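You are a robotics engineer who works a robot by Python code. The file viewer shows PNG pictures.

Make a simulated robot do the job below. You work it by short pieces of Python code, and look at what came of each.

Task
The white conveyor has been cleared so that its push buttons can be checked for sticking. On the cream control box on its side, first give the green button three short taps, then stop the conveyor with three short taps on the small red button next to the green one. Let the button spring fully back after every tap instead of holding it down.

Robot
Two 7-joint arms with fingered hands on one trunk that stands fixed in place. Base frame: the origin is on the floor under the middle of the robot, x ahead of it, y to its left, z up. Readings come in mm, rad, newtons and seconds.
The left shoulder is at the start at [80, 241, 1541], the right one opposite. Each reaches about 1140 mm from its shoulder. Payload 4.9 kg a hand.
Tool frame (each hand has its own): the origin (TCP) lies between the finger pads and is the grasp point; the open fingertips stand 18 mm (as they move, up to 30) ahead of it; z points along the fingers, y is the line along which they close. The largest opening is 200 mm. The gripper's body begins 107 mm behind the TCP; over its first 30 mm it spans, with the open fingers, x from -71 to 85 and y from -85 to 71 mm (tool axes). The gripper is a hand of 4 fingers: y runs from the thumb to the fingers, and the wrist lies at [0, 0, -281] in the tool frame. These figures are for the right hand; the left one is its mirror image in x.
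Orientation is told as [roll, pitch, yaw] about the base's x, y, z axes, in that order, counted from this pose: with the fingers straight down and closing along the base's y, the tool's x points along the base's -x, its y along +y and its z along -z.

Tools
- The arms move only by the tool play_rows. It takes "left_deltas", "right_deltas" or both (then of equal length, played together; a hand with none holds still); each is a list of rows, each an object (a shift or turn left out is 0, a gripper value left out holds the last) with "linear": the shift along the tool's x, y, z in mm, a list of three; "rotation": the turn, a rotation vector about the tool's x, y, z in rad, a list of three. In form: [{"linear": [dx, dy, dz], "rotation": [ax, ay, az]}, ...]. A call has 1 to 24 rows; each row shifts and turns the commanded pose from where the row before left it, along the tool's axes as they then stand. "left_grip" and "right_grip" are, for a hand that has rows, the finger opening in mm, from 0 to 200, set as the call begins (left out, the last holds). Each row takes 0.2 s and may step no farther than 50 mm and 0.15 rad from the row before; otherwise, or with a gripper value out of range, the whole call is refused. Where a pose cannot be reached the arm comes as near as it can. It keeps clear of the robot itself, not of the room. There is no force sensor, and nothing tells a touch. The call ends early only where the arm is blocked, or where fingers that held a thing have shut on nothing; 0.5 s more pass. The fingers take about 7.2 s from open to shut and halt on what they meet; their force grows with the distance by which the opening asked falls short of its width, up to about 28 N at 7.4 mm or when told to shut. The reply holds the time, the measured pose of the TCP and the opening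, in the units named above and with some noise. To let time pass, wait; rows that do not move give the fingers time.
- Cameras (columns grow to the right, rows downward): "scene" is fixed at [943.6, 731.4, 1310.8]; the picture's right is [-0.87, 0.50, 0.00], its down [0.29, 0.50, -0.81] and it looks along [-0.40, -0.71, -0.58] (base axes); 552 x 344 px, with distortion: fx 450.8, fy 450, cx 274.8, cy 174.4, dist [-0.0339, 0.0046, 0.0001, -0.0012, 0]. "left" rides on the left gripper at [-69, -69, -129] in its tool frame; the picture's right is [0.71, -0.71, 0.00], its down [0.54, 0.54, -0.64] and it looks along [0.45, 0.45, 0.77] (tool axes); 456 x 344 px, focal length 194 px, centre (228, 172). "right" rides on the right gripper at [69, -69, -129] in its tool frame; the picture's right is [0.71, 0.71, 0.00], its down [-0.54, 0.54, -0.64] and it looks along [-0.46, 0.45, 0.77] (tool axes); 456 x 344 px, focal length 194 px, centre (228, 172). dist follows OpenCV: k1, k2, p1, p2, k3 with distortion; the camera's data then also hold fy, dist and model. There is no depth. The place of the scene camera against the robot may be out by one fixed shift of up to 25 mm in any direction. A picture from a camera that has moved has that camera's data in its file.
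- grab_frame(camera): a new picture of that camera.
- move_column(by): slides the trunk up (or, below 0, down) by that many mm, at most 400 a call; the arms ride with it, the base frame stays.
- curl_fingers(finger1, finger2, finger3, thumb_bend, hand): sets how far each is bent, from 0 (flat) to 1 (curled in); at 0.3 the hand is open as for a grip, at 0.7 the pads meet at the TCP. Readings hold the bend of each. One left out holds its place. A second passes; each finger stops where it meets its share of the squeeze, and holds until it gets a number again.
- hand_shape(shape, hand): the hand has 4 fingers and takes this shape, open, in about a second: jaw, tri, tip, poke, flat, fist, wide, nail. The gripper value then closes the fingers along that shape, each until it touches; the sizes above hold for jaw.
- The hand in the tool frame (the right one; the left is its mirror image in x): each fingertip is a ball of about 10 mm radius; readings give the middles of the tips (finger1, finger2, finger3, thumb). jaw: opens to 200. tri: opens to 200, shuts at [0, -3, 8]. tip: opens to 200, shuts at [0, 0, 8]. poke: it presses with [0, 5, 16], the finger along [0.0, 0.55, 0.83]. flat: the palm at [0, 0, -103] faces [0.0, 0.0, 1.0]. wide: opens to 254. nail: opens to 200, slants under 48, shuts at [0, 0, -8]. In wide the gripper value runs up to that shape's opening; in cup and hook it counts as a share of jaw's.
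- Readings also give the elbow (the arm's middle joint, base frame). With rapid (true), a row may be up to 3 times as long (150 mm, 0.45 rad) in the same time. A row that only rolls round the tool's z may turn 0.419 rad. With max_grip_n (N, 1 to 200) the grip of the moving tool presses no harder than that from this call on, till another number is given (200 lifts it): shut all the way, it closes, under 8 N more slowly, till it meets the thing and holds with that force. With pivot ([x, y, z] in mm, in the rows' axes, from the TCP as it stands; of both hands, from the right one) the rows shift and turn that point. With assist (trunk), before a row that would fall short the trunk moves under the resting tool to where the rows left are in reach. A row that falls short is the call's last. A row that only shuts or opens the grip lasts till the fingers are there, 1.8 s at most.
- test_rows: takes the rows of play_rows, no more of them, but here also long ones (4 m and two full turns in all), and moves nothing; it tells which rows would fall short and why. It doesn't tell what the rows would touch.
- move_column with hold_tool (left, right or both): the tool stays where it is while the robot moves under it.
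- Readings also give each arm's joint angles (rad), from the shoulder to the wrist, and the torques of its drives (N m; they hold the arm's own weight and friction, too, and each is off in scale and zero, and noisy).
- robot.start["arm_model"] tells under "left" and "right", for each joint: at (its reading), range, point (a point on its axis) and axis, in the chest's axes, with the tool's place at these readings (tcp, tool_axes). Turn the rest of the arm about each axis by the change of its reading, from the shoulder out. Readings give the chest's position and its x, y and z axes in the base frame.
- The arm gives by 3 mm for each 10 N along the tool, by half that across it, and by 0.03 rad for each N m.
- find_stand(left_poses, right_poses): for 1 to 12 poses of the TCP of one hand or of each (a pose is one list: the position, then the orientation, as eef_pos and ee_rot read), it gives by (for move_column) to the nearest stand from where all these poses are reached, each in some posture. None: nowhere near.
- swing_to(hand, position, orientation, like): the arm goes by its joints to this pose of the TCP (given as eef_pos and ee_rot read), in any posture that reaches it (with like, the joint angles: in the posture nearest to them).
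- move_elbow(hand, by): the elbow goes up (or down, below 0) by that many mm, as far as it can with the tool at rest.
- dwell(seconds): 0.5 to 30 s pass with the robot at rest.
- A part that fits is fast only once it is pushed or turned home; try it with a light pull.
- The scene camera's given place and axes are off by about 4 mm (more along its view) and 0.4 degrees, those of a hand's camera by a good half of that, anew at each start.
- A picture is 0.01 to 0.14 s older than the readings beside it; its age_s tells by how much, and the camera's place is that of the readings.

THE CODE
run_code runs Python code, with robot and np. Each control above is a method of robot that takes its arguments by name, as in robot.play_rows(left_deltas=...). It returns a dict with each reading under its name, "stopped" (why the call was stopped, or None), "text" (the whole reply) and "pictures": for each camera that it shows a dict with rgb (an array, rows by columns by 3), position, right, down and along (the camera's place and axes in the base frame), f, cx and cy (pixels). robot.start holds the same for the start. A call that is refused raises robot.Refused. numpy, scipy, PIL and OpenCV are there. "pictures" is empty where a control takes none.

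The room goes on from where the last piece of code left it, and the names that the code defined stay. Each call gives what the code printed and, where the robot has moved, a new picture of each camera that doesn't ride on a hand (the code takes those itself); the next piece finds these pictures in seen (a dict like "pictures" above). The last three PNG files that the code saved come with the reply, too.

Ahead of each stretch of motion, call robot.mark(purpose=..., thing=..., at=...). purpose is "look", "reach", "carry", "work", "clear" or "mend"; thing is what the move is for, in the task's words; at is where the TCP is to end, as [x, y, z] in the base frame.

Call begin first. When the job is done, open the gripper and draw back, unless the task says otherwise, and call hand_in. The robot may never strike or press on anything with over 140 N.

Request:
begin()

```text
The code runs in /workdir/runs/start0.
clock: 0.0
left_eef_pos: [453.5, 372.9, 906.3]
left_ee_rot: [0.002, 0.002, 0.0]
left_grip_width: 199.9
left_shape: jaw
left_bend: [0.3, 0.3, 0.3, 0.3]
left_fingertips: [[-109.9, 0.2, 8.0], [0.3, 109.6, 7.7], [110.0, -0.5, 8.2], [0.3, -110.1, 8.0]]
left_joint angles: [0.278, -0.115, 0.058, 2.019, 0.007, -1.904, 1.239]
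left_joint torques: [-0.77, 10.42, -0.06, 12.74, 0.07, 0.01, -0.12]
left_elbow: [71.1, 243.1, 1090.2]
right_eef_pos: [584.2, -59.8, 970.9]
right_ee_rot: [-0.001, 0.001, 0.0]
right_grip_width: 200.0
right_shape: jaw
right_bend: [0.3, 0.3, 0.3, 0.3]
right_fingertips: [[108.6, -0.6, 8.1], [0.4, 109.0, 7.9], [-109.0, -0.5, 7.5], [-0.7, -110.8, 7.4]]
right_joint angles: [-0.014, 0.243, -0.391, 1.784, 0.099, -2.005, -1.133]
right_joint torques: [-1.46, 18.77, 2.16, 13.11, 0.44, -0.25, 0.04]
right_elbow: [223.4, -224.4, 1116.4]
trunk travel left (down, up): [-558.0, 282.0]
chest position: [4.4, 1.5, 1540.3]
chest axes: [[1.0, 0.0, -0.0029], [0.0, 1.0, -0.0007], [0.0029, 0.0007, 1.0]]
at 0 s; pictures: scene
```

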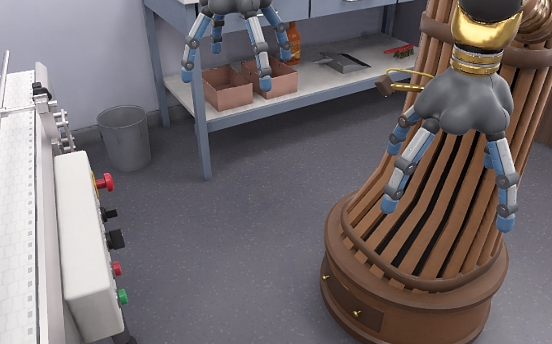

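```python
from PIL import Image
import cv2, json
print(robot.start.keys())
def save(p,name,s=2):
    im=Image.fromarray(np.asarray(p['rgb']).astype(np.uint8))
    im=im.resize((im.width*s,im.height*s),Image.LANCZOS); im.save(name)
P0={}
for c in ['scene','left','right']:
    r=robot.grab_frame(camera=c)
    p=r['pictures'][c]; P0[c]=p
    print(c,{k:v for k,v in p.items() if k!='rgb'})
    save(p,c+'.png',3 if c=='scene' else 2)
print(robot.start['arm_model'])
```

```text
dict_keys(['stopped', 'text', 'clock', 'left_eef_pos', 'left_ee_rot', 'left_grip_width', 'left_shape', 'left_bend', 'left_fingertips', 'left_joint angles', 'left_joint torques', 'left_elbow', 'right_eef_pos', 'right_ee_rot', 'right_grip_width', 'right_shape', 'right_bend', 'right_fingertips', 'right_joint angles', 'right_joint torques', 'right_elbow', 'trunk travel left (down, up)', 'chest position', 'chest axes', 'pictures', 'arm_model'])
scene {'position': array([ 943.6,  731.4, 1310.8]), 'right': array([-0.8688,  0.4952,  0.    ]), 'down': array([ 0.2877,  0.5047, -0.8139]), 'along': array([-0.4031, -0.7071, -0.581 ]), 'f': 450.8, 'cx': 274.8, 'cy': 174.4, 'fy': 450.0, 'dist': array([-0.0339,  0.0046,  0.0001, -0.0012,  0.    ]), 'model': 'radial', 'age_s': 0.026}
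left {'position': array([ 523.5,  304.6, 1034.5]), 'right': array([-7.080e-01, -7.062e-01,  5.000e-04]), 'down': array([-0.5399,  0.5416,  0.6444]), 'along': array([-0.4554,  0.456 , -0.7647]), 'f': 193.7, 'cx': 228.0, 'cy': 172.0, 'age_s': 0.026}
right {'position': array([ 514.1, -129. , 1101.4]), 'right': array([-7.074e-01,  7.068e-01, -1.000e-04]), 'down': array([0.5423, 0.5427, 0.6414]), 'along': array([ 0.4534,  0.4536, -0.7672]), 'f': 193.7, 'cx': 228.0, 'cy': 172.0, 'age_s': 0.018}
{'left': {'at': [0.27821, -0.11449, 0.0569, 2.02004, 0.0075, -1.90398, 1.23849], 'range': [[-1.8675, 1.8675], [-1.15192, 2.16421], [-2.56563, 2.56563], [0.03491, 2.56563], [-2.86234, 2.86234], [-2.00713, 2.00713], [-3.00197, 3.00197]], 'point': [[75.3, 239.8, 110.8], [75.6, 239.8, 0.5], [61.2, 235.7, -132.8], [66.6, 239.7, -448.5], [197.3, 285.1, -443.7], [447.6, 371.6, -350.7], [447.9, 371.6, -420.7]], 'axis': [[-0.0029, -0.0007, 1.0], [0.2747, -0.9615, 0.0001], [0.107, 0.0307, 0.9938], [0.3286, -0.9445, -0.0062], [-0.8917, -0.3081, -0.3316], [0.3263, -0.9453, 0.0008], [-0.0048, -0.0008, 1.0]], 'slides': [False, False, False, False, False, False, False], 'tcp': [448.9, 371.8, -631.4], 'tool_axes': [[-1.0, 0.0, -0.0048], [0.0, 1.0, 0.0007], [0.0048, 0.0008, -1.0]]}, 'right': {'at': [-0.01431, 0.2426, -0.39148, 1.78373, 0.10036, -2.00486, -1.13289], 'range': [[-1.8675, 1.8675], [-1.15192, 2.16421], [-2.56563, 2.56563], [0.03491, 2.56563], [-2.86234, 2.86234], [-2.00713, 2.00713], [-3.00197, 3.00197]], 'point': [[75.3, -242.1, 110.5], [75.6, -242.0, 0.2], [108.2, -241.5, -129.9], [221.2, -223.9, -424.3], [347.1, -169.5, -405.5], [577.1, -61.6, -286.2], [577.5, -61.5, -356.2]], 'axis': [[0.0029, 0.0007, -1.0], [0.0142, -0.9999, -0.0007], [0.243, 0.0041, -0.97], [0.3833, -0.919, 0.0921], [0.8196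, 0.3844, 0.4248], [0.424, -0.9057, 0.0014], [0.0048, 0.0007, -1.0]], 'slides': [False, False, False, False, False, False, False], 'tcp': [578.5, -61.4, -566.9], 'tool_axes': [[-1.0, 0.0, -0.0048], [0.0, 1.0, 0.0007], [0.0048, 0.0007, -1.0]]}}
at 0 s; pictures: scene.png, left.png, right.png
```

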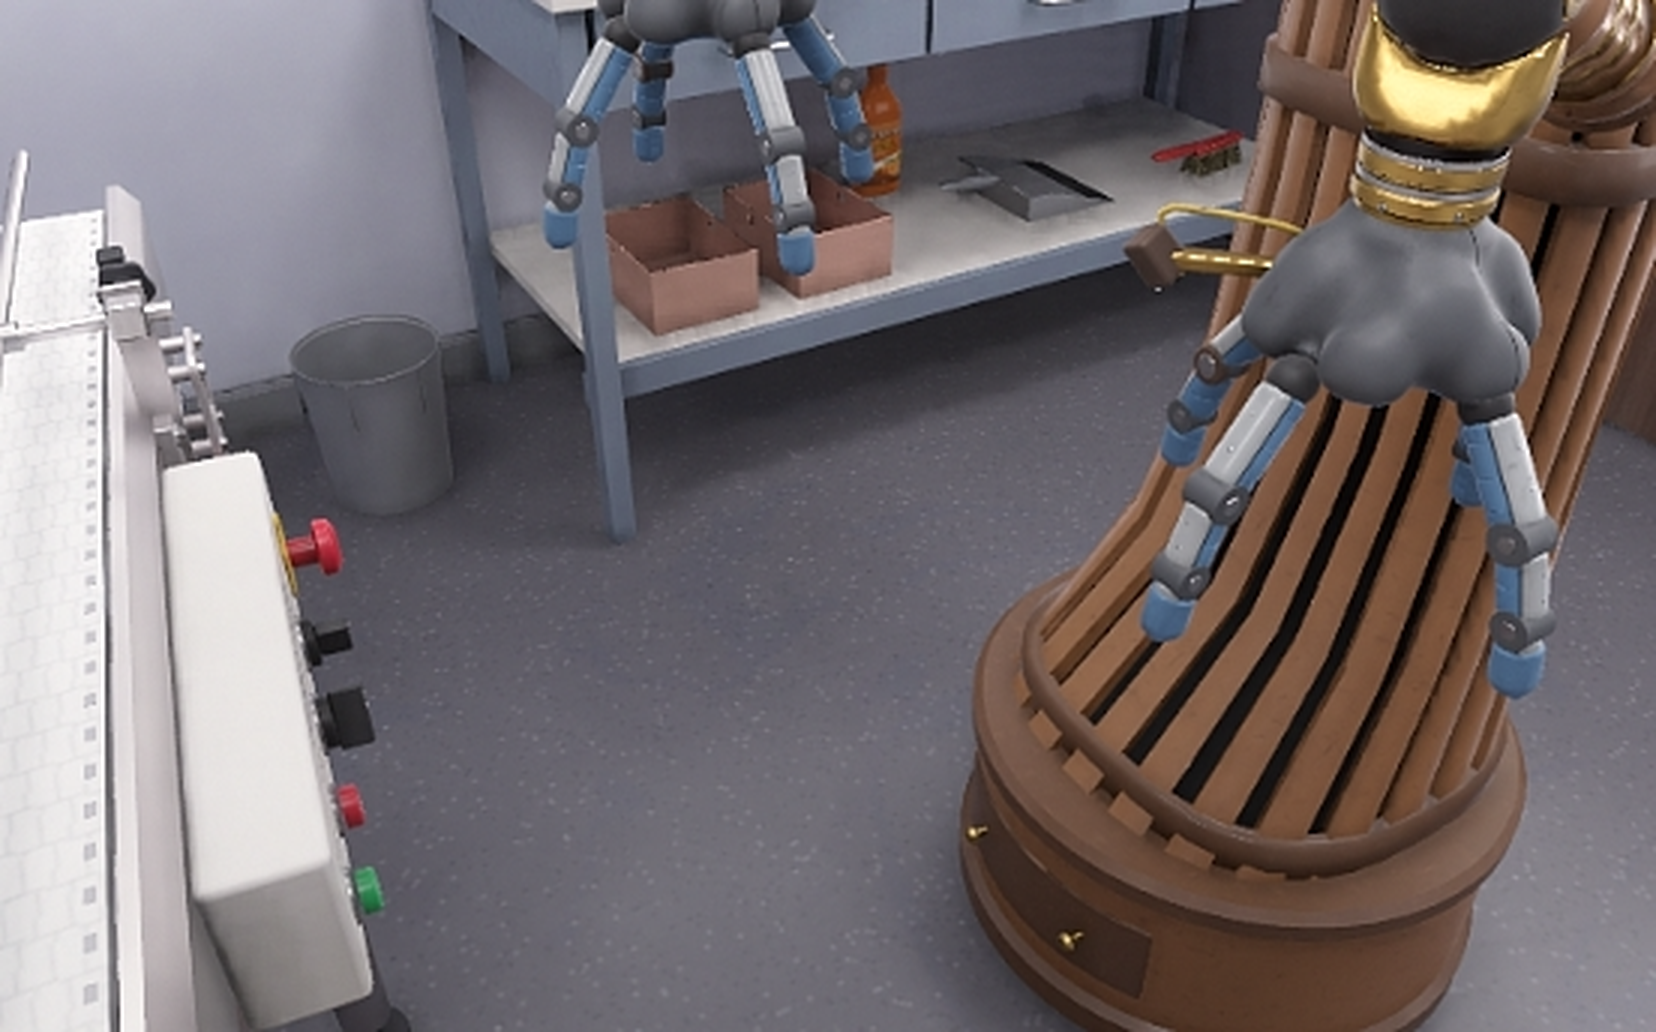

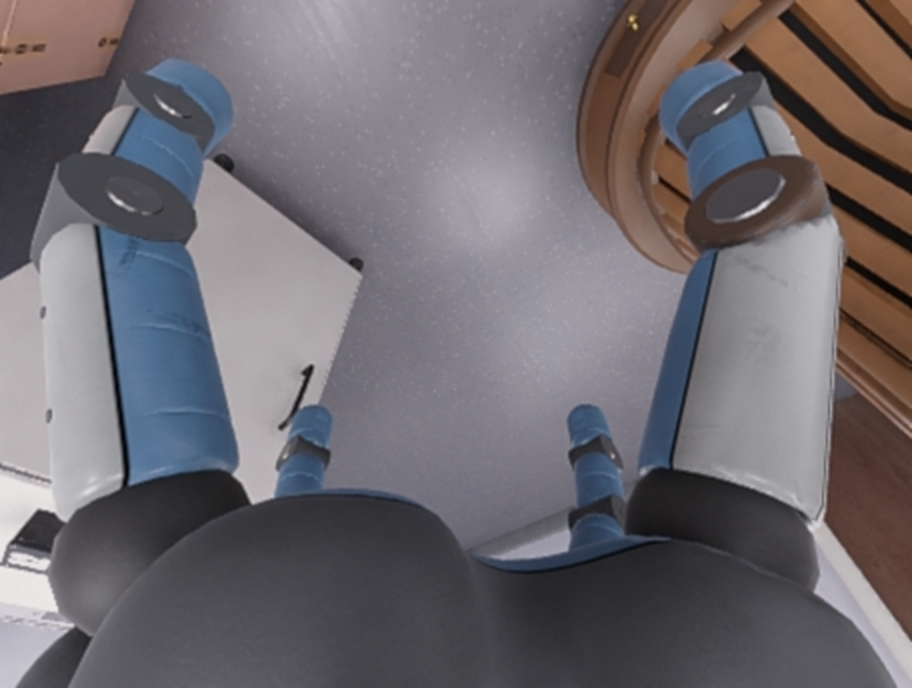

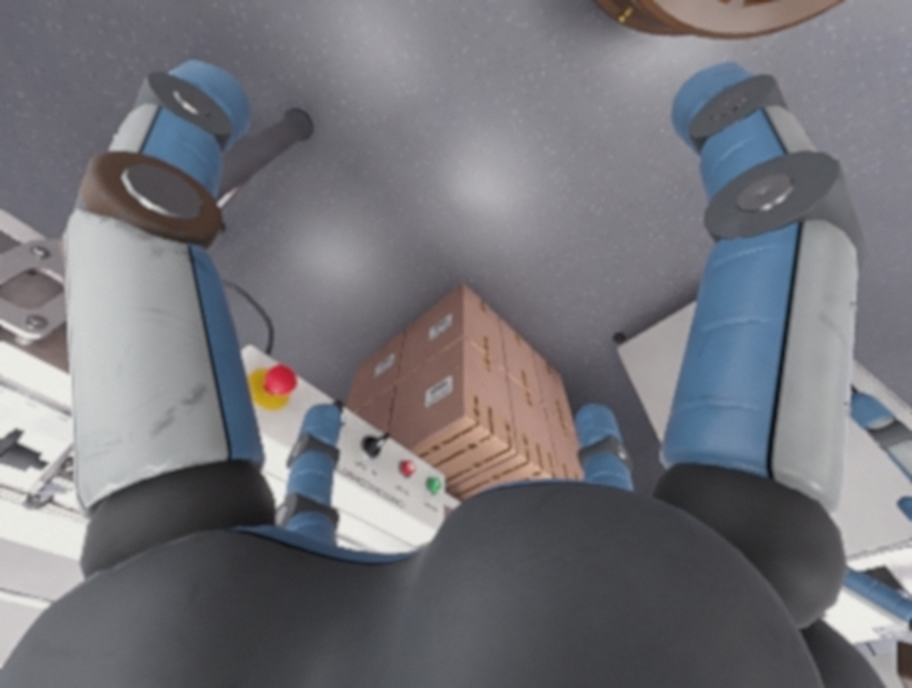

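```python
def crop(p,box,name,s=8):
    im=Image.fromarray(np.asarray(p['rgb']).astype(np.uint8)).crop(box)
    im=im.resize((im.width*s,im.height*s),Image.BICUBIC); im.save(name)
def avg(c,n=8):
    ps=[robot.grab_frame(camera=c)['pictures'][c] for i in range(n)]
    p=dict(ps[-1]); p['rgb']=np.mean([np.asarray(q['rgb'],float) for q in ps],0)
    for k in ['position','right','down','along']: p[k]=np.mean([q[k] for q in ps],0)
    return p
S0=avg('scene');R0=avg('right')
crop(S0,(40,140,160,344),'a.png',6)
crop(R0,(110,160,240,280),'b.png',8)
crop(S0,(95,250,145,320),'c.png',14)
print({k:v for k,v in R0.items() if k!='rgb'})
```

```text
{'position': array([ 514.1, -129. , 1101.4]), 'right': array([-7.074e-01,  7.068e-01, -1.000e-04]), 'down': array([0.5423, 0.5427, 0.6414]), 'along': array([ 0.4534,  0.4536, -0.7672]), 'f': 193.7, 'cx': 228.0, 'cy': 172.0, 'age_s': 0.018}
at 0 s; pictures: a.png, b.png, c.png
```

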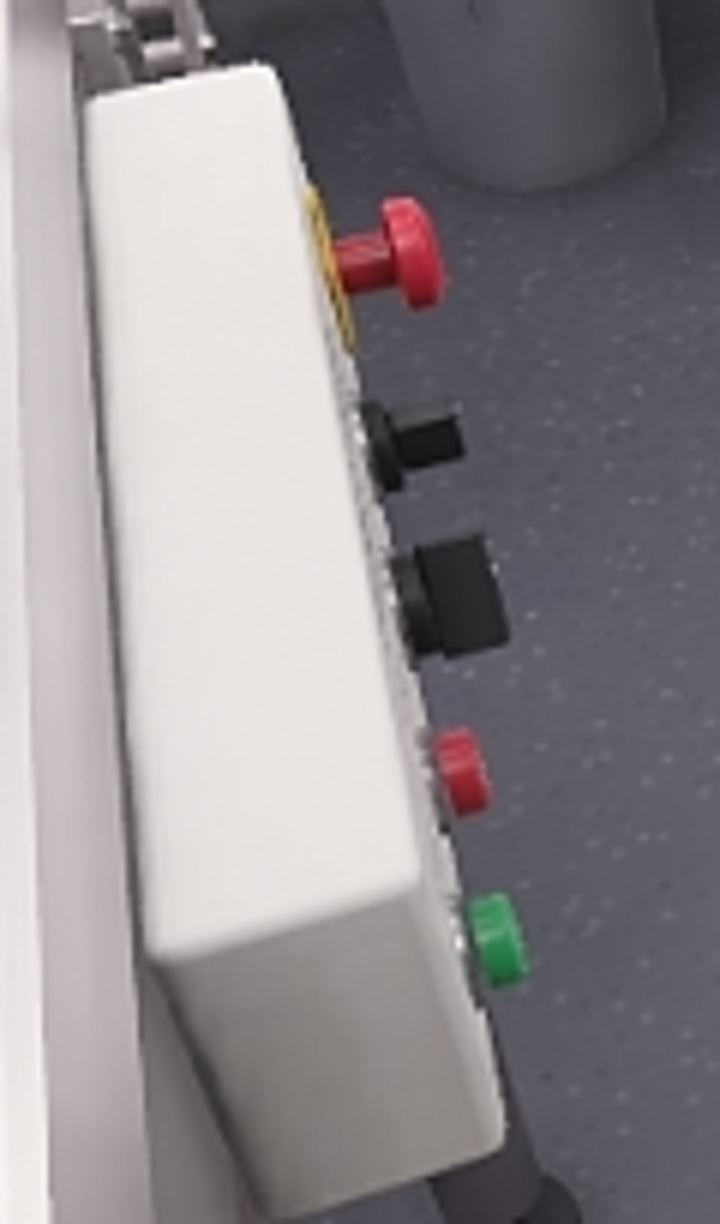

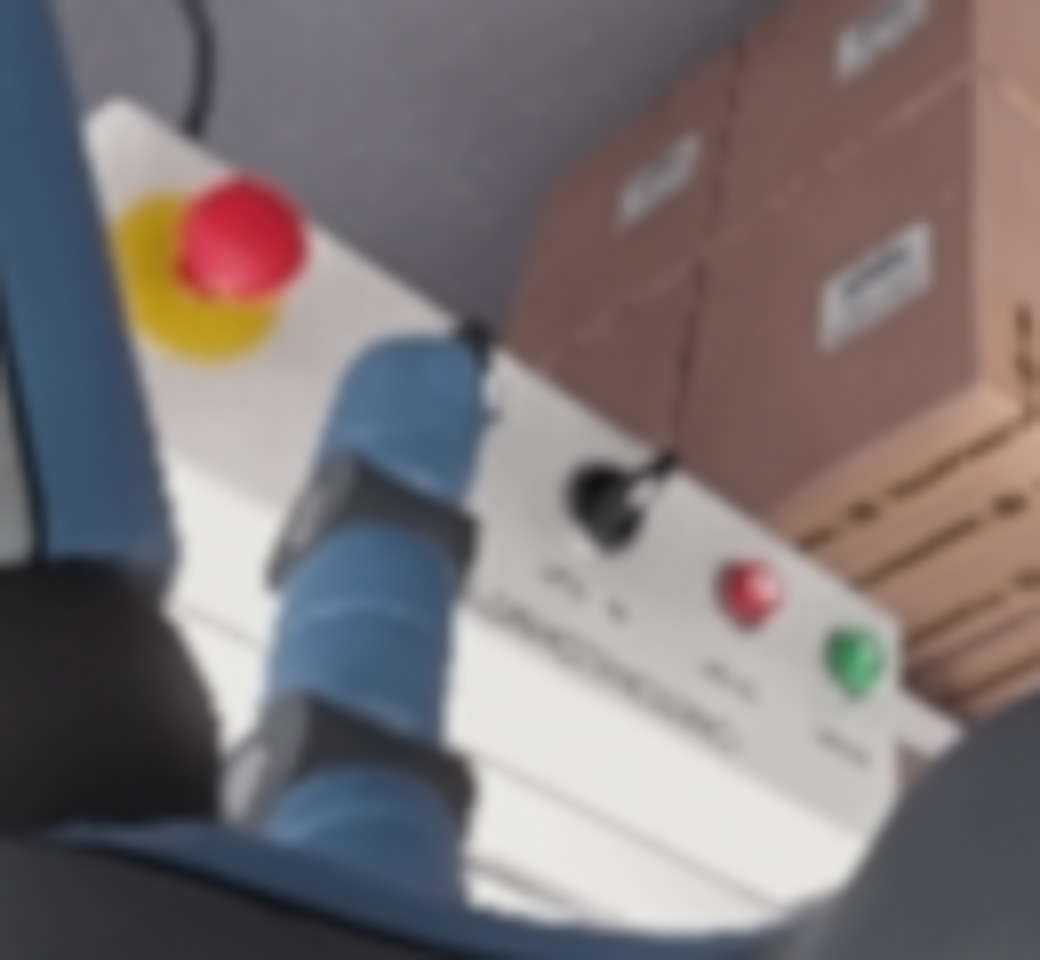

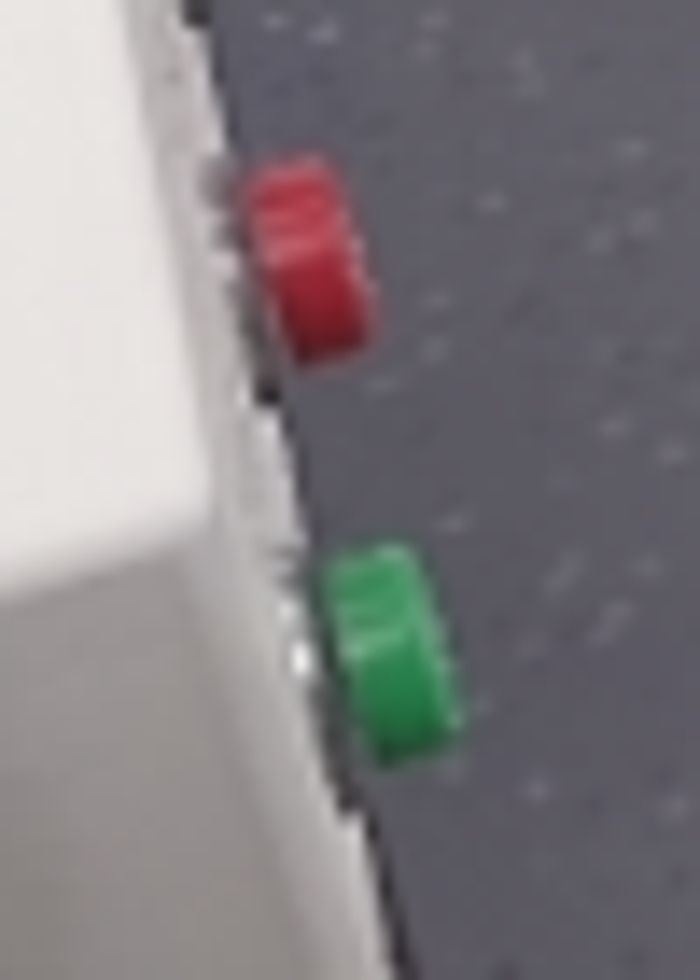

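```python
from scipy.spatial.transform import Rotation as Rot, Slerp
np.set_printoptions(precision=3,suppress=True)
def ray(p,u,v):
    fy=p.get('fy',p['f'])
    if 'dist' in p:
        K=np.array([[p['f'],0,p['cx']],[0,fy,p['cy']],[0,0,1]])
        x,y=cv2.undistortPoints(np.array([[[u,v]]],float),K,np.array(p['dist']))[0,0]
    else: x=(u-p['cx'])/p['f']; y=(v-p['cy'])/fy
    d=x*p['right']+y*p['down']+p['along']
    return np.array(p['position'],float),d/np.linalg.norm(d)
def proj(p,X):
    d=np.array(X,float)-p['position']; c=np.array([d@p['right'],d@p['down'],d@p['along']])
    fy=p.get('fy',p['f'])
    K=np.array([[p['f'],0,p['cx']],[0,fy,p['cy']],[0,0,1]])
    return cv2.projectPoints(c[None],np.zeros(3),np.zeros(3),K,np.array(p.get('dist',np.zeros(5))))[0][0,0]
def tri(rs):
    A=sum(np.eye(3)-np.outer(d,d) for o,d in rs); b=sum((np.eye(3)-np.outer(d,d))@o for o,d in rs)
    X=np.linalg.solve(A,b); return X,[float(np.linalg.norm(np.cross(X-o,d))) for o,d in rs]
RB=np.diag([-1.,1,-1])
def Rof(e): return Rot.from_euler('xyz',e).as_matrix()@RB
def eof(R): return Rot.from_matrix(R@RB.T).as_euler('xyz')
pts={'green':((95+437/14,250+642/14),(110+860/8,160+657/8)),
'red':((95+352/14,250+250/14),(110+755/8,160+589/8)),
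'estop':((40+435/6,140+250/6),(110+250/8,160+235/8)),
'yellow':((40+328/6,140+268/6),(110+195/8,160+277/8)),
'sel':((40+405/6,140+607/6),(110+603/8,160+508/8)),
'corner_bot':((40+503/6,140+1140/6),(110+903/8,160+620/8)),
}
X0={}
for k,(a,b) in pts.items():
    X,e=tri([ray(S0,*a),ray(R0,*b)]); X0[k]=X; print(k,X,e)
st=robot.start
for h in ['left','right']:
    R=Rof(st[h+'_ee_rot'])
    for t in st[h+'_fingertips']:
        X=np.array(st[h+'_eef_pos'])+R@np.array(t); print(h,X,proj(S0,X)*3)
```

```text
green [922.507 239.955 778.822] [4.984995504590694, 4.984995504590603]
red [915.718 180.21  779.199] [4.445988074475128, 4.445988074474964]
estop [871.025 -45.846 787.967] [3.5533219365141053, 3.553321936514211]
yellow [902.114 -49.373 787.847] [0.6575137031314287, 0.6575137031314915]
sel [917.665 110.307 778.95 ] [2.5825149870027735, 2.582514987002923]
corner_bot [937.951 272.55  744.141] [1.3667472009628232, 1.3667472009628938]
left [563.384 373.116 898.081] [1143.387  618.4  ]
left [453.185 482.515 898.82 ] [1485.655  672.873]
left [343.484 372.416 898.319] [1450.689  490.253]
left [453.184 262.816 898.08 ] [1164.633  450.239]
right [475.592 -60.408 962.909] [844.866 167.47 ]
right [583.792  49.192 962.891] [783.261 255.592]
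right [693.192 -60.307 963.292] [551.384 228.533]
right [ 584.893 -170.607  963.61 ] [639.236 145.916]
at 0 s; pictures: none, as the robot has not moved
```

```python
from PIL import ImageDraw
tips=[]
for h in ['left','right']:
    R=Rof(st[h+'_ee_rot'])
    for t in st[h+'_fingertips']:
        tips.append(np.array(st[h+'_eef_pos'])+R@np.array(t))
obs=np.array([(1165,617),(1517,673),(1470,488),(1181,447),(858,167),(797,256),(561,231),(649,147)])/3
def sheet(p,obs,Xs,name,w=14,s=12):
    W=Image.new('RGB',(2*w*s*4,2*w*s*((len(obs)+3)//4)))
    for i,(o,X) in enumerate(zip(obs,Xs)):
        x0,y0=int(o[0])-w,int(o[1])-w
        im=Image.fromarray(np.asarray(p['rgb']).astype(np.uint8)).crop((x0,y0,x0+2*w,y0+2*w)).resize((2*w*s,2*w*s),Image.BICUBIC)
        d=ImageDraw.Draw(im); r=10*p['f']/((X-p['position'])@p['along'])*s
        cx,cy=(o[0]-x0)*s,(o[1]-y0)*s
        d.ellipse((cx-r,cy-r,cx+r,cy+r),outline=(255,255,0))
        W.paste(im,((i%4)*2*w*s,(i//4)*2*w*s))
    W.save(name)
sheet(S0,obs,tips,'a.png')
```

```text
at 0 s; pictures: a.png
```

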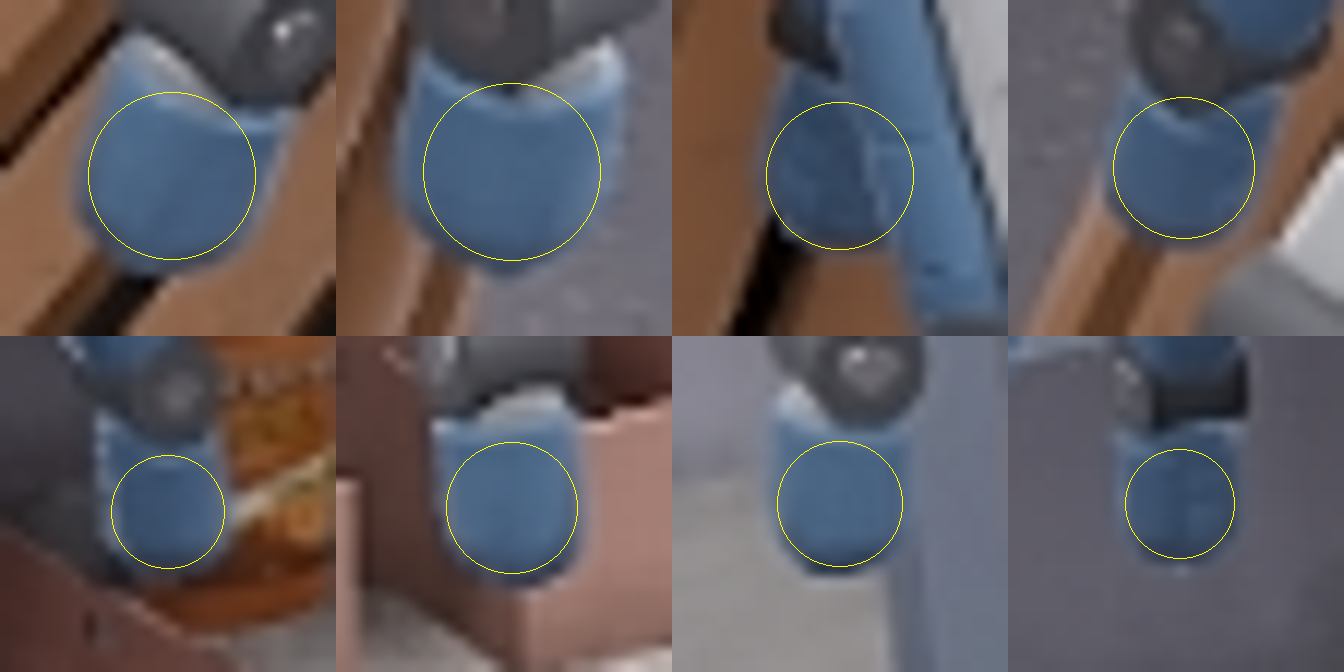

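```python
from scipy.optimize import least_squares
obs2=obs+np.array([(0,0),(-0.3,0),(0,0),(0.3,0),(-0.1,0.2),(0.1,0.2),(0,0),(0,0.2)])
def adj(p,x):
    q=dict(p); Rm=Rot.from_rotvec(x[3:6]).as_matrix(); q['position']=p['position']+x[:3]
    for k in ['right','down','along']: q[k]=Rm@p[k]
    return q
calib=[(X,o,0.5 if i!=2 else 1.5) for i,(X,o) in enumerate(zip(tips,obs2))]
keys=list(pts)
def res(x):
    q=adj(S0,x[:6]); r=[]
    for X,o,s in calib: r+=list((proj(q,X)-o)/s)
    r+=list(x[:3]/14)+list(x[3:6]/0.006)
    qr=adj(R0,x[6:12]); r+=list(x[6:9]/2.2)+list(x[9:12]/0.004)
    for i,k in enumerate(keys):
        X=x[12+3*i:15+3*i]; s=0.6 if k in('green','red') else 1.2
        r+=list((proj(q,X)-pts[k][0])/s)+list((proj(qr,X)-pts[k][1])/s)
    return np.array(r)
x0=np.r_[np.zeros(12),np.concatenate([X0[k] for k in keys])]
sol=least_squares(res,x0,x_scale='jac',diff_step=None); x=sol.x
cov=np.linalg.inv(sol.jac.T@sol.jac); sd=np.sqrt(np.diag(cov))
print(x[:12],sd[:12],sol.cost)
for i,k in enumerate(keys): print(k,x[12+3*i:15+3*i],sd[12+3*i:15+3*i])
SC=x[:6].copy(); X1={k:x[12+3*i:15+3*i].copy() for i,k in enumerate(keys)}
# direction of box from top edges (horizontal lines)
q=adj(S0,SC)
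def onz(p,u,v,z):
    o,d=ray(p,u,v); return o+d*(z-o[2])/d[2]
for z in [830]:
    a=onz(q,40+272/6,140+65/6,z); b=onz(q,40+420/6,140+880/6,z); c=onz(q,40+148/6,140+960/6,z); d=onz(q,40+85/6,140+100/6,z)
    print(a,b,c,d,np.degrees(np.arctan2((b-a)[0],(b-a)[1])),np.degrees(np.arctan2((c-d)[0],(c-d)[1])))
a=onz(q,104/3,215/3,850);b=onz(q,106/3,1000/3,850);print(a,b,np.degrees(np.arctan2((b-a)[0],(b-a)[1])))
```

```text
[ 3.241 -7.307 -7.037 -0.008 -0.003 -0.001 -0.167 -0.049  0.567 -0.001
 -0.001  0.001] [2.821 1.412 2.691 0.002 0.004 0.003 1.979 2.103 2.056 0.004 0.004 0.003] 9.331762913554844
green [923.83  238.075 781.334] [1.365 2.763 2.889]
red [917.508 178.548 781.706] [1.333 2.81  2.691]
estop [873.883 -47.106 790.128] [2.218 3.447 3.037]
yellow [905.129 -50.484 790.419] [2.21  3.528 3.083]
sel [920.228 108.545 781.727] [2.015 3.732 3.362]
corner_bot [940.947 268.688 747.801] [1.971 3.605 4.18 ]
[ 901.761 -120.472  830.   ] [940.791 257.019 830.   ] [998.642 250.248 830.   ] [ 959.353 -129.534  830.   ] 5.903074505292547 5.906280288459627
[ 944.451 -563.667  850.   ] [1035.146  304.889  850.   ] 5.961258361171864
at 0 s; pictures: none, as the robot has not moved
```

```python
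ang=np.radians(5.92)
n=np.array([np.cos(ang),-np.sin(ang),0]); t=np.array([np.sin(ang),np.cos(ang),0]); up=np.array([0,0,1.])
a=np.arctan2(0.55,0.83)
zt=np.cos(a)*n-np.sin(a)*up; yt=np.sin(a)*n+np.cos(a)*up; xt=np.cross(yt,zt)
RP=np.c_[xt,yt,zt]; print(RP,eof(RP))
tipoff=np.array([0,5,16.])
def tcp_for(B,d): return B+n*d-RP@tipoff
G=X1['green'];Rd=X1['red']
poses=[list(tcp_for(B,d))+list(eof(RP)) for B in (G,Rd) for d in (-60,12)]
print(robot.find_stand(left_poses=[[float(v) for v in p] for p in poses])['text'])
def rows_from(p0,R0_,path):
    rows=[];p=np.array(p0,float);R=R0_
    for p1,R1 in path:
        rows.append({'linear':[float(v) for v in R.T@(p1-p)],'rotation':[float(v) for v in Rot.from_matrix(R.T@R1).as_rotvec()]}); p,R=p1,R1
    return rows
def line(p0,Ra,p1,Rb,N,ease=True):
    w=np.ones(N)
    if ease and N>=5: w[0]=w[-1]=0.4; w[1]=w[-2]=0.8
    s=np.cumsum(w)/w.sum(); rv=Rot.from_matrix(Ra.T@Rb).as_rotvec()
    return [(np.array(p0)+(np.array(p1)-p0)*u,Ra@Rot.from_rotvec(rv*u).as_matrix()) for u in s]
p0=np.array(st['left_eef_pos']);Ra=Rof(st['left_ee_rot'])
rows=rows_from(p0,Ra,line(p0,Ra,tcp_for(G,-40),RP,15))
print(rows[5]); print(robot.test_rows(left_deltas=rows)['text'])
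L0=P0['left']
print(onz(L0,225/2,162/2,0),onz(L0,357/2,263/2,0),onz(R0,463/2,285/2,0))
```

```text
[[ 0.103  0.549  0.829]
 [ 0.995 -0.057 -0.086]
 [ 0.     0.834 -0.552]] [ 0.986  0.    -1.674]
by: -300.0
{'linear': [-29.47460591321228, 2.2272533197498974, 16.018446960335794], 'rotation': [-0.05504623814430119, -0.061252916020071366, 0.11355133786654059]}
every row is in reach
left fingertips at the last pose, as now bent (base frame): [[863.0, 133.0, 783.0], [935.0, 236.0, 875.0], [886.0, 352.0, 783.0], [814.0, 248.0, 691.0]]
[737.052 907.87    0.   ] [337.677 906.314   0.   ] [970.034 359.653   0.   ]
at 0 s; pictures: scene
```

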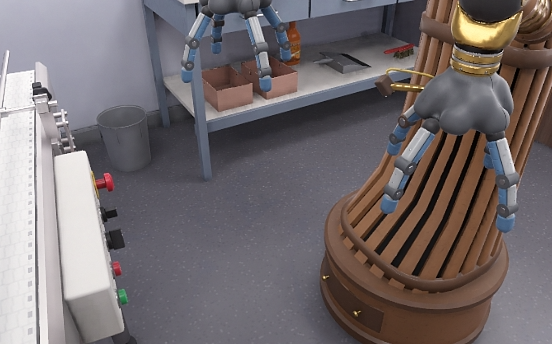

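```python
M=st['arm_model']['left']
def fk(q,chest,CA):
    T=np.eye(4);pts_=[];axs=[]
    for i in range(7):
        ax=np.array(M['axis'][i]);ax/=np.linalg.norm(ax);pt=np.array(M['point'][i])
        pts_.append(T[:3,:3]@pt+T[:3,3]);axs.append(T[:3,:3]@ax)
        Rm=Rot.from_rotvec(ax*(q[i]-M['at'][i])).as_matrix();A=np.eye(4);A[:3,:3]=Rm;A[:3,3]=pt-Rm@pt;T=T@A
    C=np.array(CA).T
    return chest+C@(T[:3,:3]@np.array(M['tcp'])+T[:3,3]),C@T[:3,:3]@np.array(M['tool_axes']).T,[chest+C@p for p in pts_],[C@a_ for a_ in axs]
rng=np.array(M['range'])
for dz in [0,-100,-150,-200,-300]:
    ch=np.array(st['chest position'])+[0,0,dz]
    for B in (G,Rd):
        q0=np.array(M['at'])
        def f(q):
            p,R,_,_=fk(q,ch,st['chest axes']); return np.r_[p-tcp_for(B,12),300*Rot.from_matrix(R@RP.T).as_rotvec(),0.5*(q[2])]
        s=least_squares(f,q0,bounds=(rng[:,0],rng[:,1])); print(dz,s.x,round(s.cost,2),fk(s.x,ch,st['chest axes'])[2][3])
rows=rows_from(p0,Ra,line(p0,Ra,tcp_for(G,-40),RP,15)+[(tcp_for(G,12),RP),(tcp_for(Rd,12),RP)])
print(robot.test_rows(left_deltas=rows)['text'])
```

```text
0 [ 0.035  0.549 -0.     0.507  1.002 -0.137 -1.074] 0.0 [ 348.413  250.843 1180.499]
0 [-0.064  0.517 -0.     0.563  0.335 -0.101 -0.355] 0.0 [ 336.65   225.067 1172.257]
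-100 [ 0.035  0.381 -0.     1.047  0.262 -0.461 -0.312] 0.0 [ 284.511  248.57  1040.664]
-100 [-0.064  0.365 -0.     1.072  0.076 -0.453 -0.09 ] 0.0 [ 277.899  228.793 1037.481]
-150 [ 0.035  0.357 -0.     1.206  0.208 -0.591 -0.25 ] 0.0 [274.807 248.227 985.84 ]
-150 [-0.064  0.342 -0.     1.228  0.06  -0.586 -0.072] 0.0 [268.744 229.375 983.095]
-200 [ 0.035  0.351 -0.     1.335  0.177 -0.713 -0.211] 0.0 [272.434 248.142 934.704]
-200 [-0.064  0.338 -0.     1.356  0.051 -0.709 -0.061] 0.0 [266.754 229.501 932.175]
-300 [ 0.035  0.381 -0.     1.534  0.143 -0.939 -0.162] 0.0 [284.687 248.571 840.754]
-300 [-0.064  0.369 -0.     1.552  0.041 -0.937 -0.046] 0.0 [279.638 228.681 838.344]
every row is in reach
left fingertips at the last pose, as now bent (base frame): [[908.0, 68.0, 784.0], [980.0, 171.0, 875.0], [931.0, 287.0, 783.0], [860.0, 183.0, 692.0]]
at 0 s; pictures: scene
```

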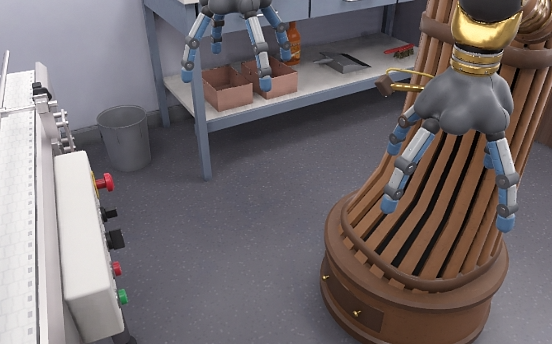

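```python
def show(r):
    for k in ['stopped','clock','left_eef_pos','left_ee_rot','left_grip_width','left_shape','left_bend','left_fingertips','left_joint angles','left_joint torques','right_eef_pos','chest position']: print(k,r.get(k))
robot.mark(purpose='reach',thing='green button',at=[float(v) for v in tcp_for(G,-35)])
r=robot.hand_shape(shape='poke',hand='left'); show(r)
r=robot.move_column(by=-125); show(r)
S1=avg('scene');R1=avg('right');L1=avg('left',2)
save(S1,'a.png',3);save(R1,'b.png',2);save(L1,'c.png',2)
```

```text
stopped None
clock 1.6
left_eef_pos [453.7, 372.8, 906.4]
left_ee_rot [0.0, 0.002, 0.0]
left_grip_width 0.3
left_shape poke
left_bend [0.75, 0.74, 0.75, 0.81]
left_fingertips [[-32.6, 0.0, -36.7], [0.7, 32.6, -32.8], [33.0, 0.1, -36.5], [0.3, 1.8, 6.7]]
left_joint angles [0.278, -0.113, 0.058, 2.019, 0.007, -1.906, 1.239]
left_joint torques [-0.77, 10.51, 0.02, 12.4, 0.02, 0.11, -0.17]
right_eef_pos [583.9, -59.5, 971.2]
chest position [4.4, 1.5, 1540.3]
stopped None
clock 3.7
left_eef_pos [454.2, 372.7, 780.9]
left_ee_rot [0.0, 0.002, 0.0]
left_grip_width 0.3
left_shape poke
left_bend [0.75, 0.75, 0.75, 0.81]
left_fingertips [[-34.3, 0.5, -38.9], [0.4, 35.6, -37.8], [34.4, 0.0, -37.6], [0.4, 0.0, 7.5]]
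left_joint angles [0.274, -0.113, 0.061, 2.019, 0.009, -1.906, 1.239]
left_joint torques [-0.9, 10.65, -0.14, 12.44, -0.01, 0.13, -0.16]
right_eef_pos [583.3, -60.7, 846.1]
chest position [3.1, 0.8, 1414.9]
at 4 s; pictures: scene, a.png, b.png, c.png
```

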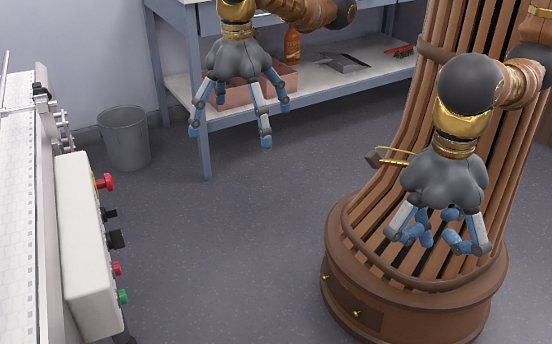

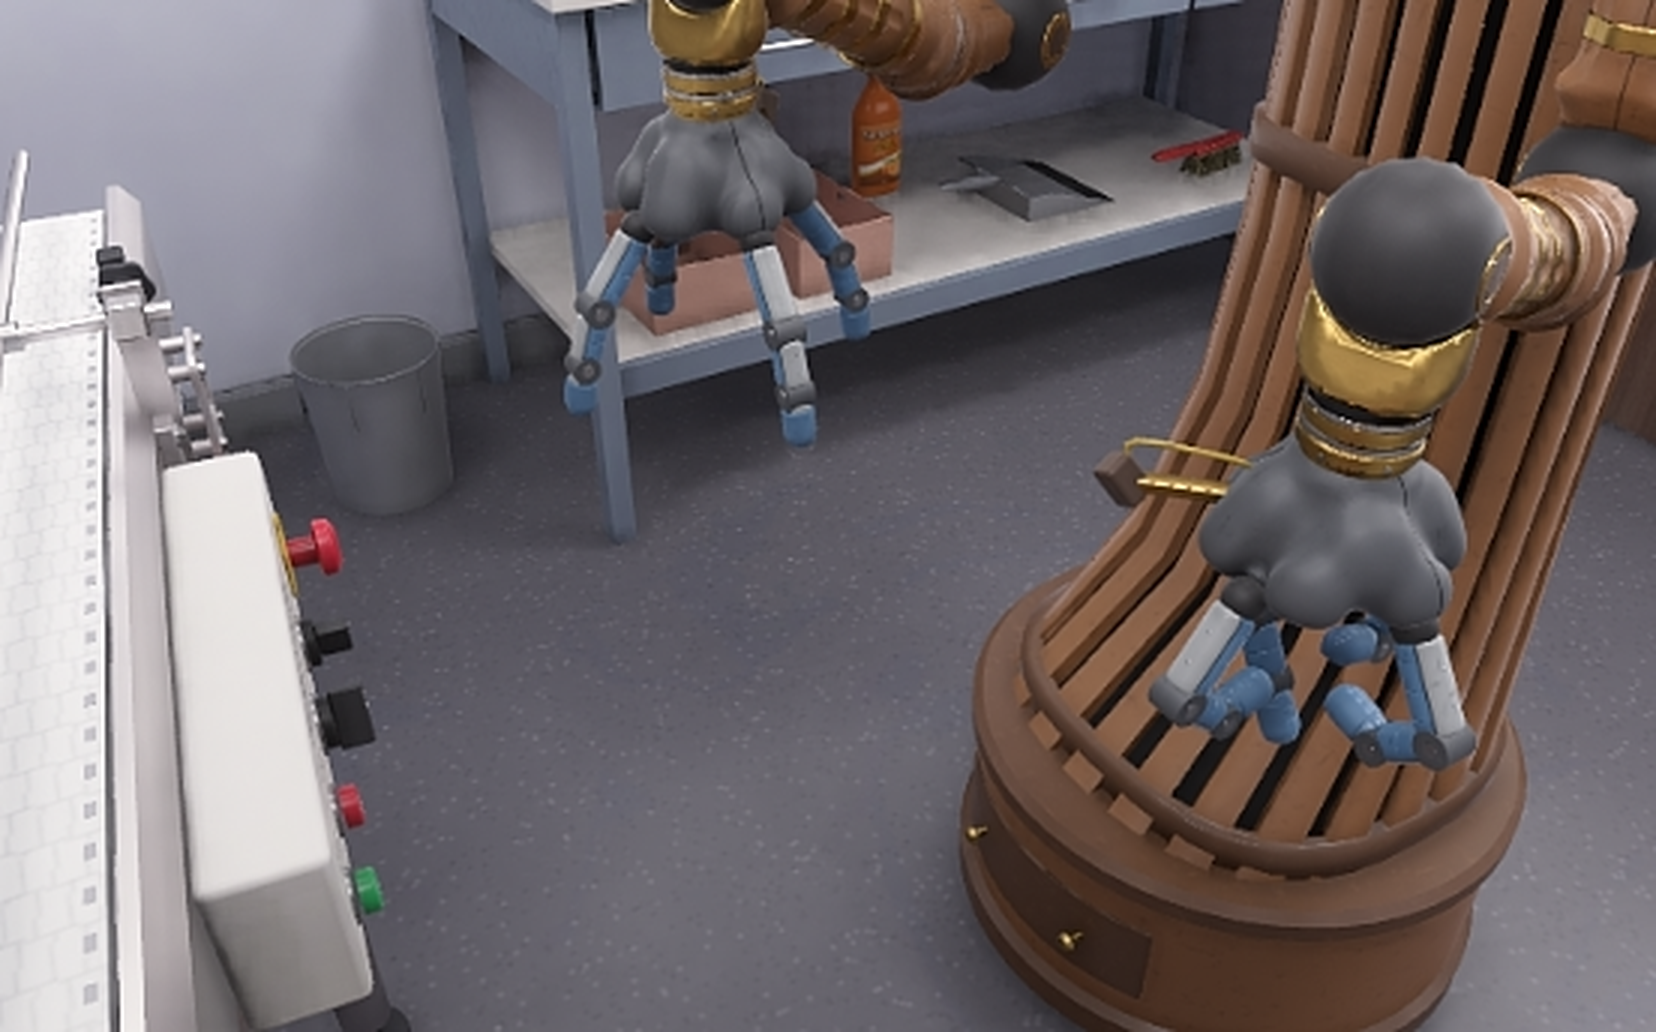

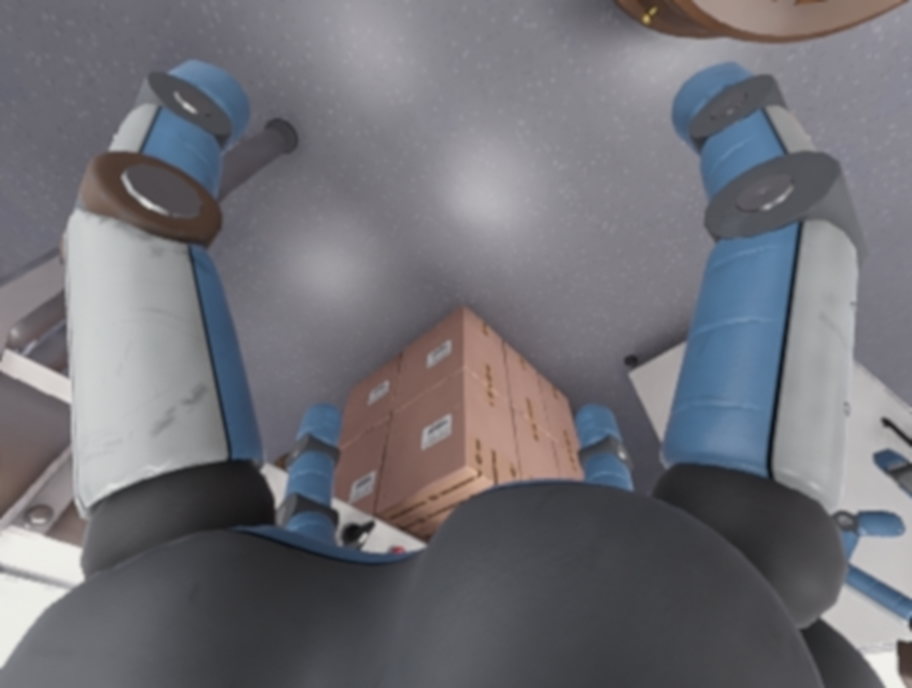

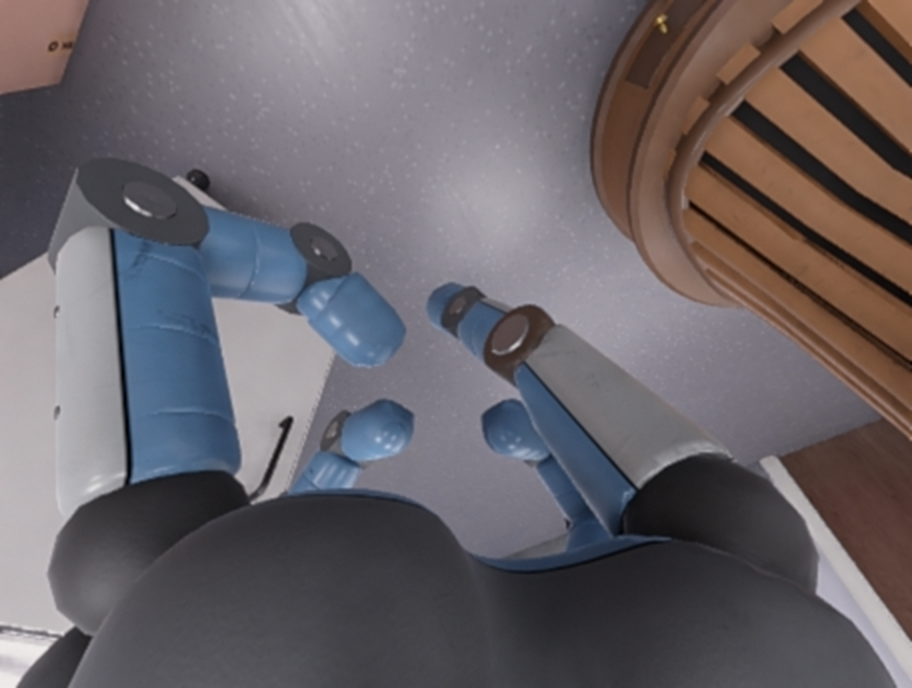

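```python
cur=r
def tool_ray(p,r_,u,v):
    o,d=ray(p,u,v);R=Rof(r_['left_ee_rot']);return R.T@(o-np.array(r_['left_eef_pos'])),R.T@d
for nm,uv,ax in [('f1 pip',(148,200),1),('f1 dip',(320,250),1),('th pip',(513,334),0),('th dip',(458,305),0)]:
    o,d=tool_ray(L1,cur,uv[0]/2,uv[1]/2)
    print(nm,[o+d*(w-o[ax])/d[ax] for w in (-11,-14)])
q=adj(S0,SC)
def local(X,B=G): return np.array([(X-B)@n,(X-B)@t,X[2]-B[2]])
for nm,uv in [('sel end top',(483,530)),('sel end bot',(510,640)),('sel end',(497,585)),('sel2 end',(460,428)),('sel base',(398,610)),('green base',(478,945)),('green face',(519,935))]:
    print(nm,local(onz(q,40+uv[0]/6,140+uv[1]/6,781.5)))
print(local(X1['yellow']),local(X1['corner_bot']))
def onface(p,u,v,dn):
    o,d=ray(p,u,v); return o+d*((G+n*dn-o)@n)/(d@n)
for nm,uv,dn in [('top edge',(850,835),14),('top edge',(470,610),14),('top edge',(200,470),14),('bot edge',(120,97),14),('lever end',(678,457),0),('lever end',(678,457),-14)]:
    print(nm,local(onface(R0,110+uv[0]/8,160+uv[1]/8,dn)))
d=np.abs(S1['rgb']-S0['rgb']).mean(2); print('belt change',d[120:340,0:33].mean(),d[200:340,150:280].mean())
crop(R1,(120,220,230,290),'a.png',9)
```

```text
f1 pip [array([-90.012, -11.   , -57.832]), array([-88.871, -14.   , -61.547])]
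f1 dip [array([-60.601, -11.   , -35.775]), array([-60.994, -14.   , -40.64 ])]
th pip [array([-11.   , -33.355, -46.81 ]), array([-14.   , -35.2  , -51.127])]
th dip [array([-11.   , -12.623, -11.253]), array([-14.   , -15.556, -17.436])]
sel end top [ -14.567 -153.973    0.166]
sel end bot [ -14.724 -104.77     0.166]
sel end [ -14.78  -128.72     0.166]
sel2 end [ -14.946 -203.914    0.166]
sel base [  12.143 -129.629    0.166]
green base [ 8.932 -0.262  0.166]
green face [-0.737  0.637  0.166]
[  11.16  -288.949    9.085] [ 13.868  32.215 -33.532]
top edge [14.    11.185 60.481]
top edge [  14.    -166.846   54.853]
top edge [  14.    -261.745   57.173]
bot edge [  14.    -330.732  -39.824]
lever end [  -0.    -106.806  -31.22 ]
lever end [ -14.    -118.189  -17.917]
belt change 1.9541035353535354 3.946529304029304
at 4 s; pictures: a.png
```

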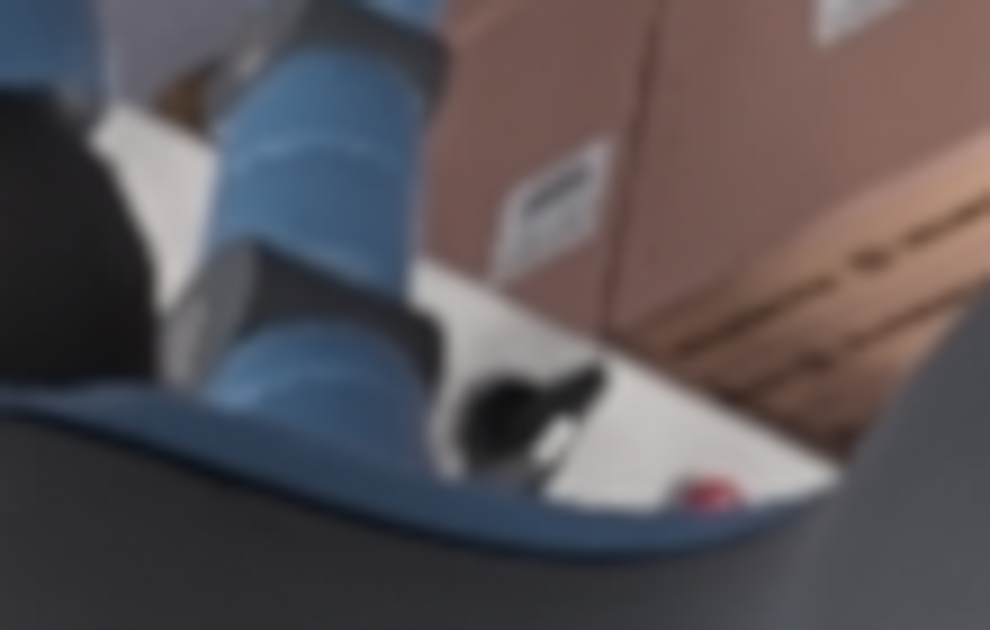

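```python
a=np.radians(26)
zt=np.cos(a)*n-np.sin(a)*up; yt=np.sin(a)*n+np.cos(a)*up; xt=np.cross(yt,zt)
RP=Rot.from_rotvec(-n*np.radians(30)).as_matrix()@np.c_[xt,yt,zt]; print(RP,eof(RP))
ball=np.array([0,0,7.6])
def tcp_for(B,d): return B+n*(d-10)-RP@ball
for nm,v in [('f1',(-1,0)),('f2',(0,1)),('f3',(1,0))]:
    print(nm,[local(tcp_for(Rd,10)+RP@np.array([v[0]*rr,v[1]*rr,z])) for rr,z in [(90,-58),(61,-36),(34,-38)]])
p0=np.array(cur['left_eef_pos']);Ra=Rof(cur['left_ee_rot'])
rows=rows_from(p0,Ra,line(p0,Ra,tcp_for(G,-25),RP,14))
print(np.linalg.norm(rows[5]['linear']),np.linalg.norm(rows[5]['rotation']))
tx=robot.test_rows(left_deltas=rows)['text'];print(tx)
if tx.startswith('every row'):
    robot.mark(purpose='reach',thing='green button',at=[float(v) for v in tcp_for(G,-25)])
    cur=robot.play_rows(left_deltas=rows); show(cur); print(tcp_for(G,-25))
    c2=cur;S2=avg('scene',1);L2=avg('left',1)
    crop(S2,(90,230,190,330),'a.png',10);save(L2,'b.png',3)
```

```text
[[ 0.089  0.482  0.871]
 [ 0.861  0.402 -0.311]
 [-0.5    0.778 -0.38 ]] [ 1.117 -0.524 -1.674]
f1 [array([ -59.11 , -123.425,   70.276]), array([ -39.336, -103.133,   47.424]), array([-41.134, -79.312,  34.683])]
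f2 [array([-19.656,  -5.037,  95.33 ]), array([-12.595, -22.892,  64.405]), array([-26.229, -34.587,  44.148])]
f3 [array([-59.11 ,  32.459, -19.724]), array([-39.336,   2.523, -13.576]), array([-41.134, -20.422,   0.683])]
36.05778111114553 0.13925374967540338
every row is in reach
left fingertips at the last pose, as now bent (base frame): [[844.0, 227.0, 818.0], [865.0, 270.0, 827.0], [851.0, 285.0, 783.0], [888.0, 241.0, 783.0]]
stopped None
clock 7.6
left_eef_pos [880.8, 244.8, 785.5]
left_ee_rot [1.113, -0.528, -1.671]
left_grip_width 0.3
left_shape poke
left_bend [0.75, 0.75, 0.75, 0.81]
left_fingertips [[-34.3, 0.5, -38.9], [0.4, 35.6, -37.8], [34.4, 0.0, -37.6], [0.4, 0.0, 7.5]]
left_joint angles [0.222, 0.267, -0.086, 1.161, 1.052, -0.529, -0.588]
left_joint torques [-1.18, 24.78, 0.5, 14.32, 0.84, 0.75, -0.1]
right_eef_pos [583.9, -60.8, 845.7]
chest position [5.1, 0.4, 1415.2]
[882.394 244.046 784.219]
at 8 s; pictures: scene, a.png, b.png
```

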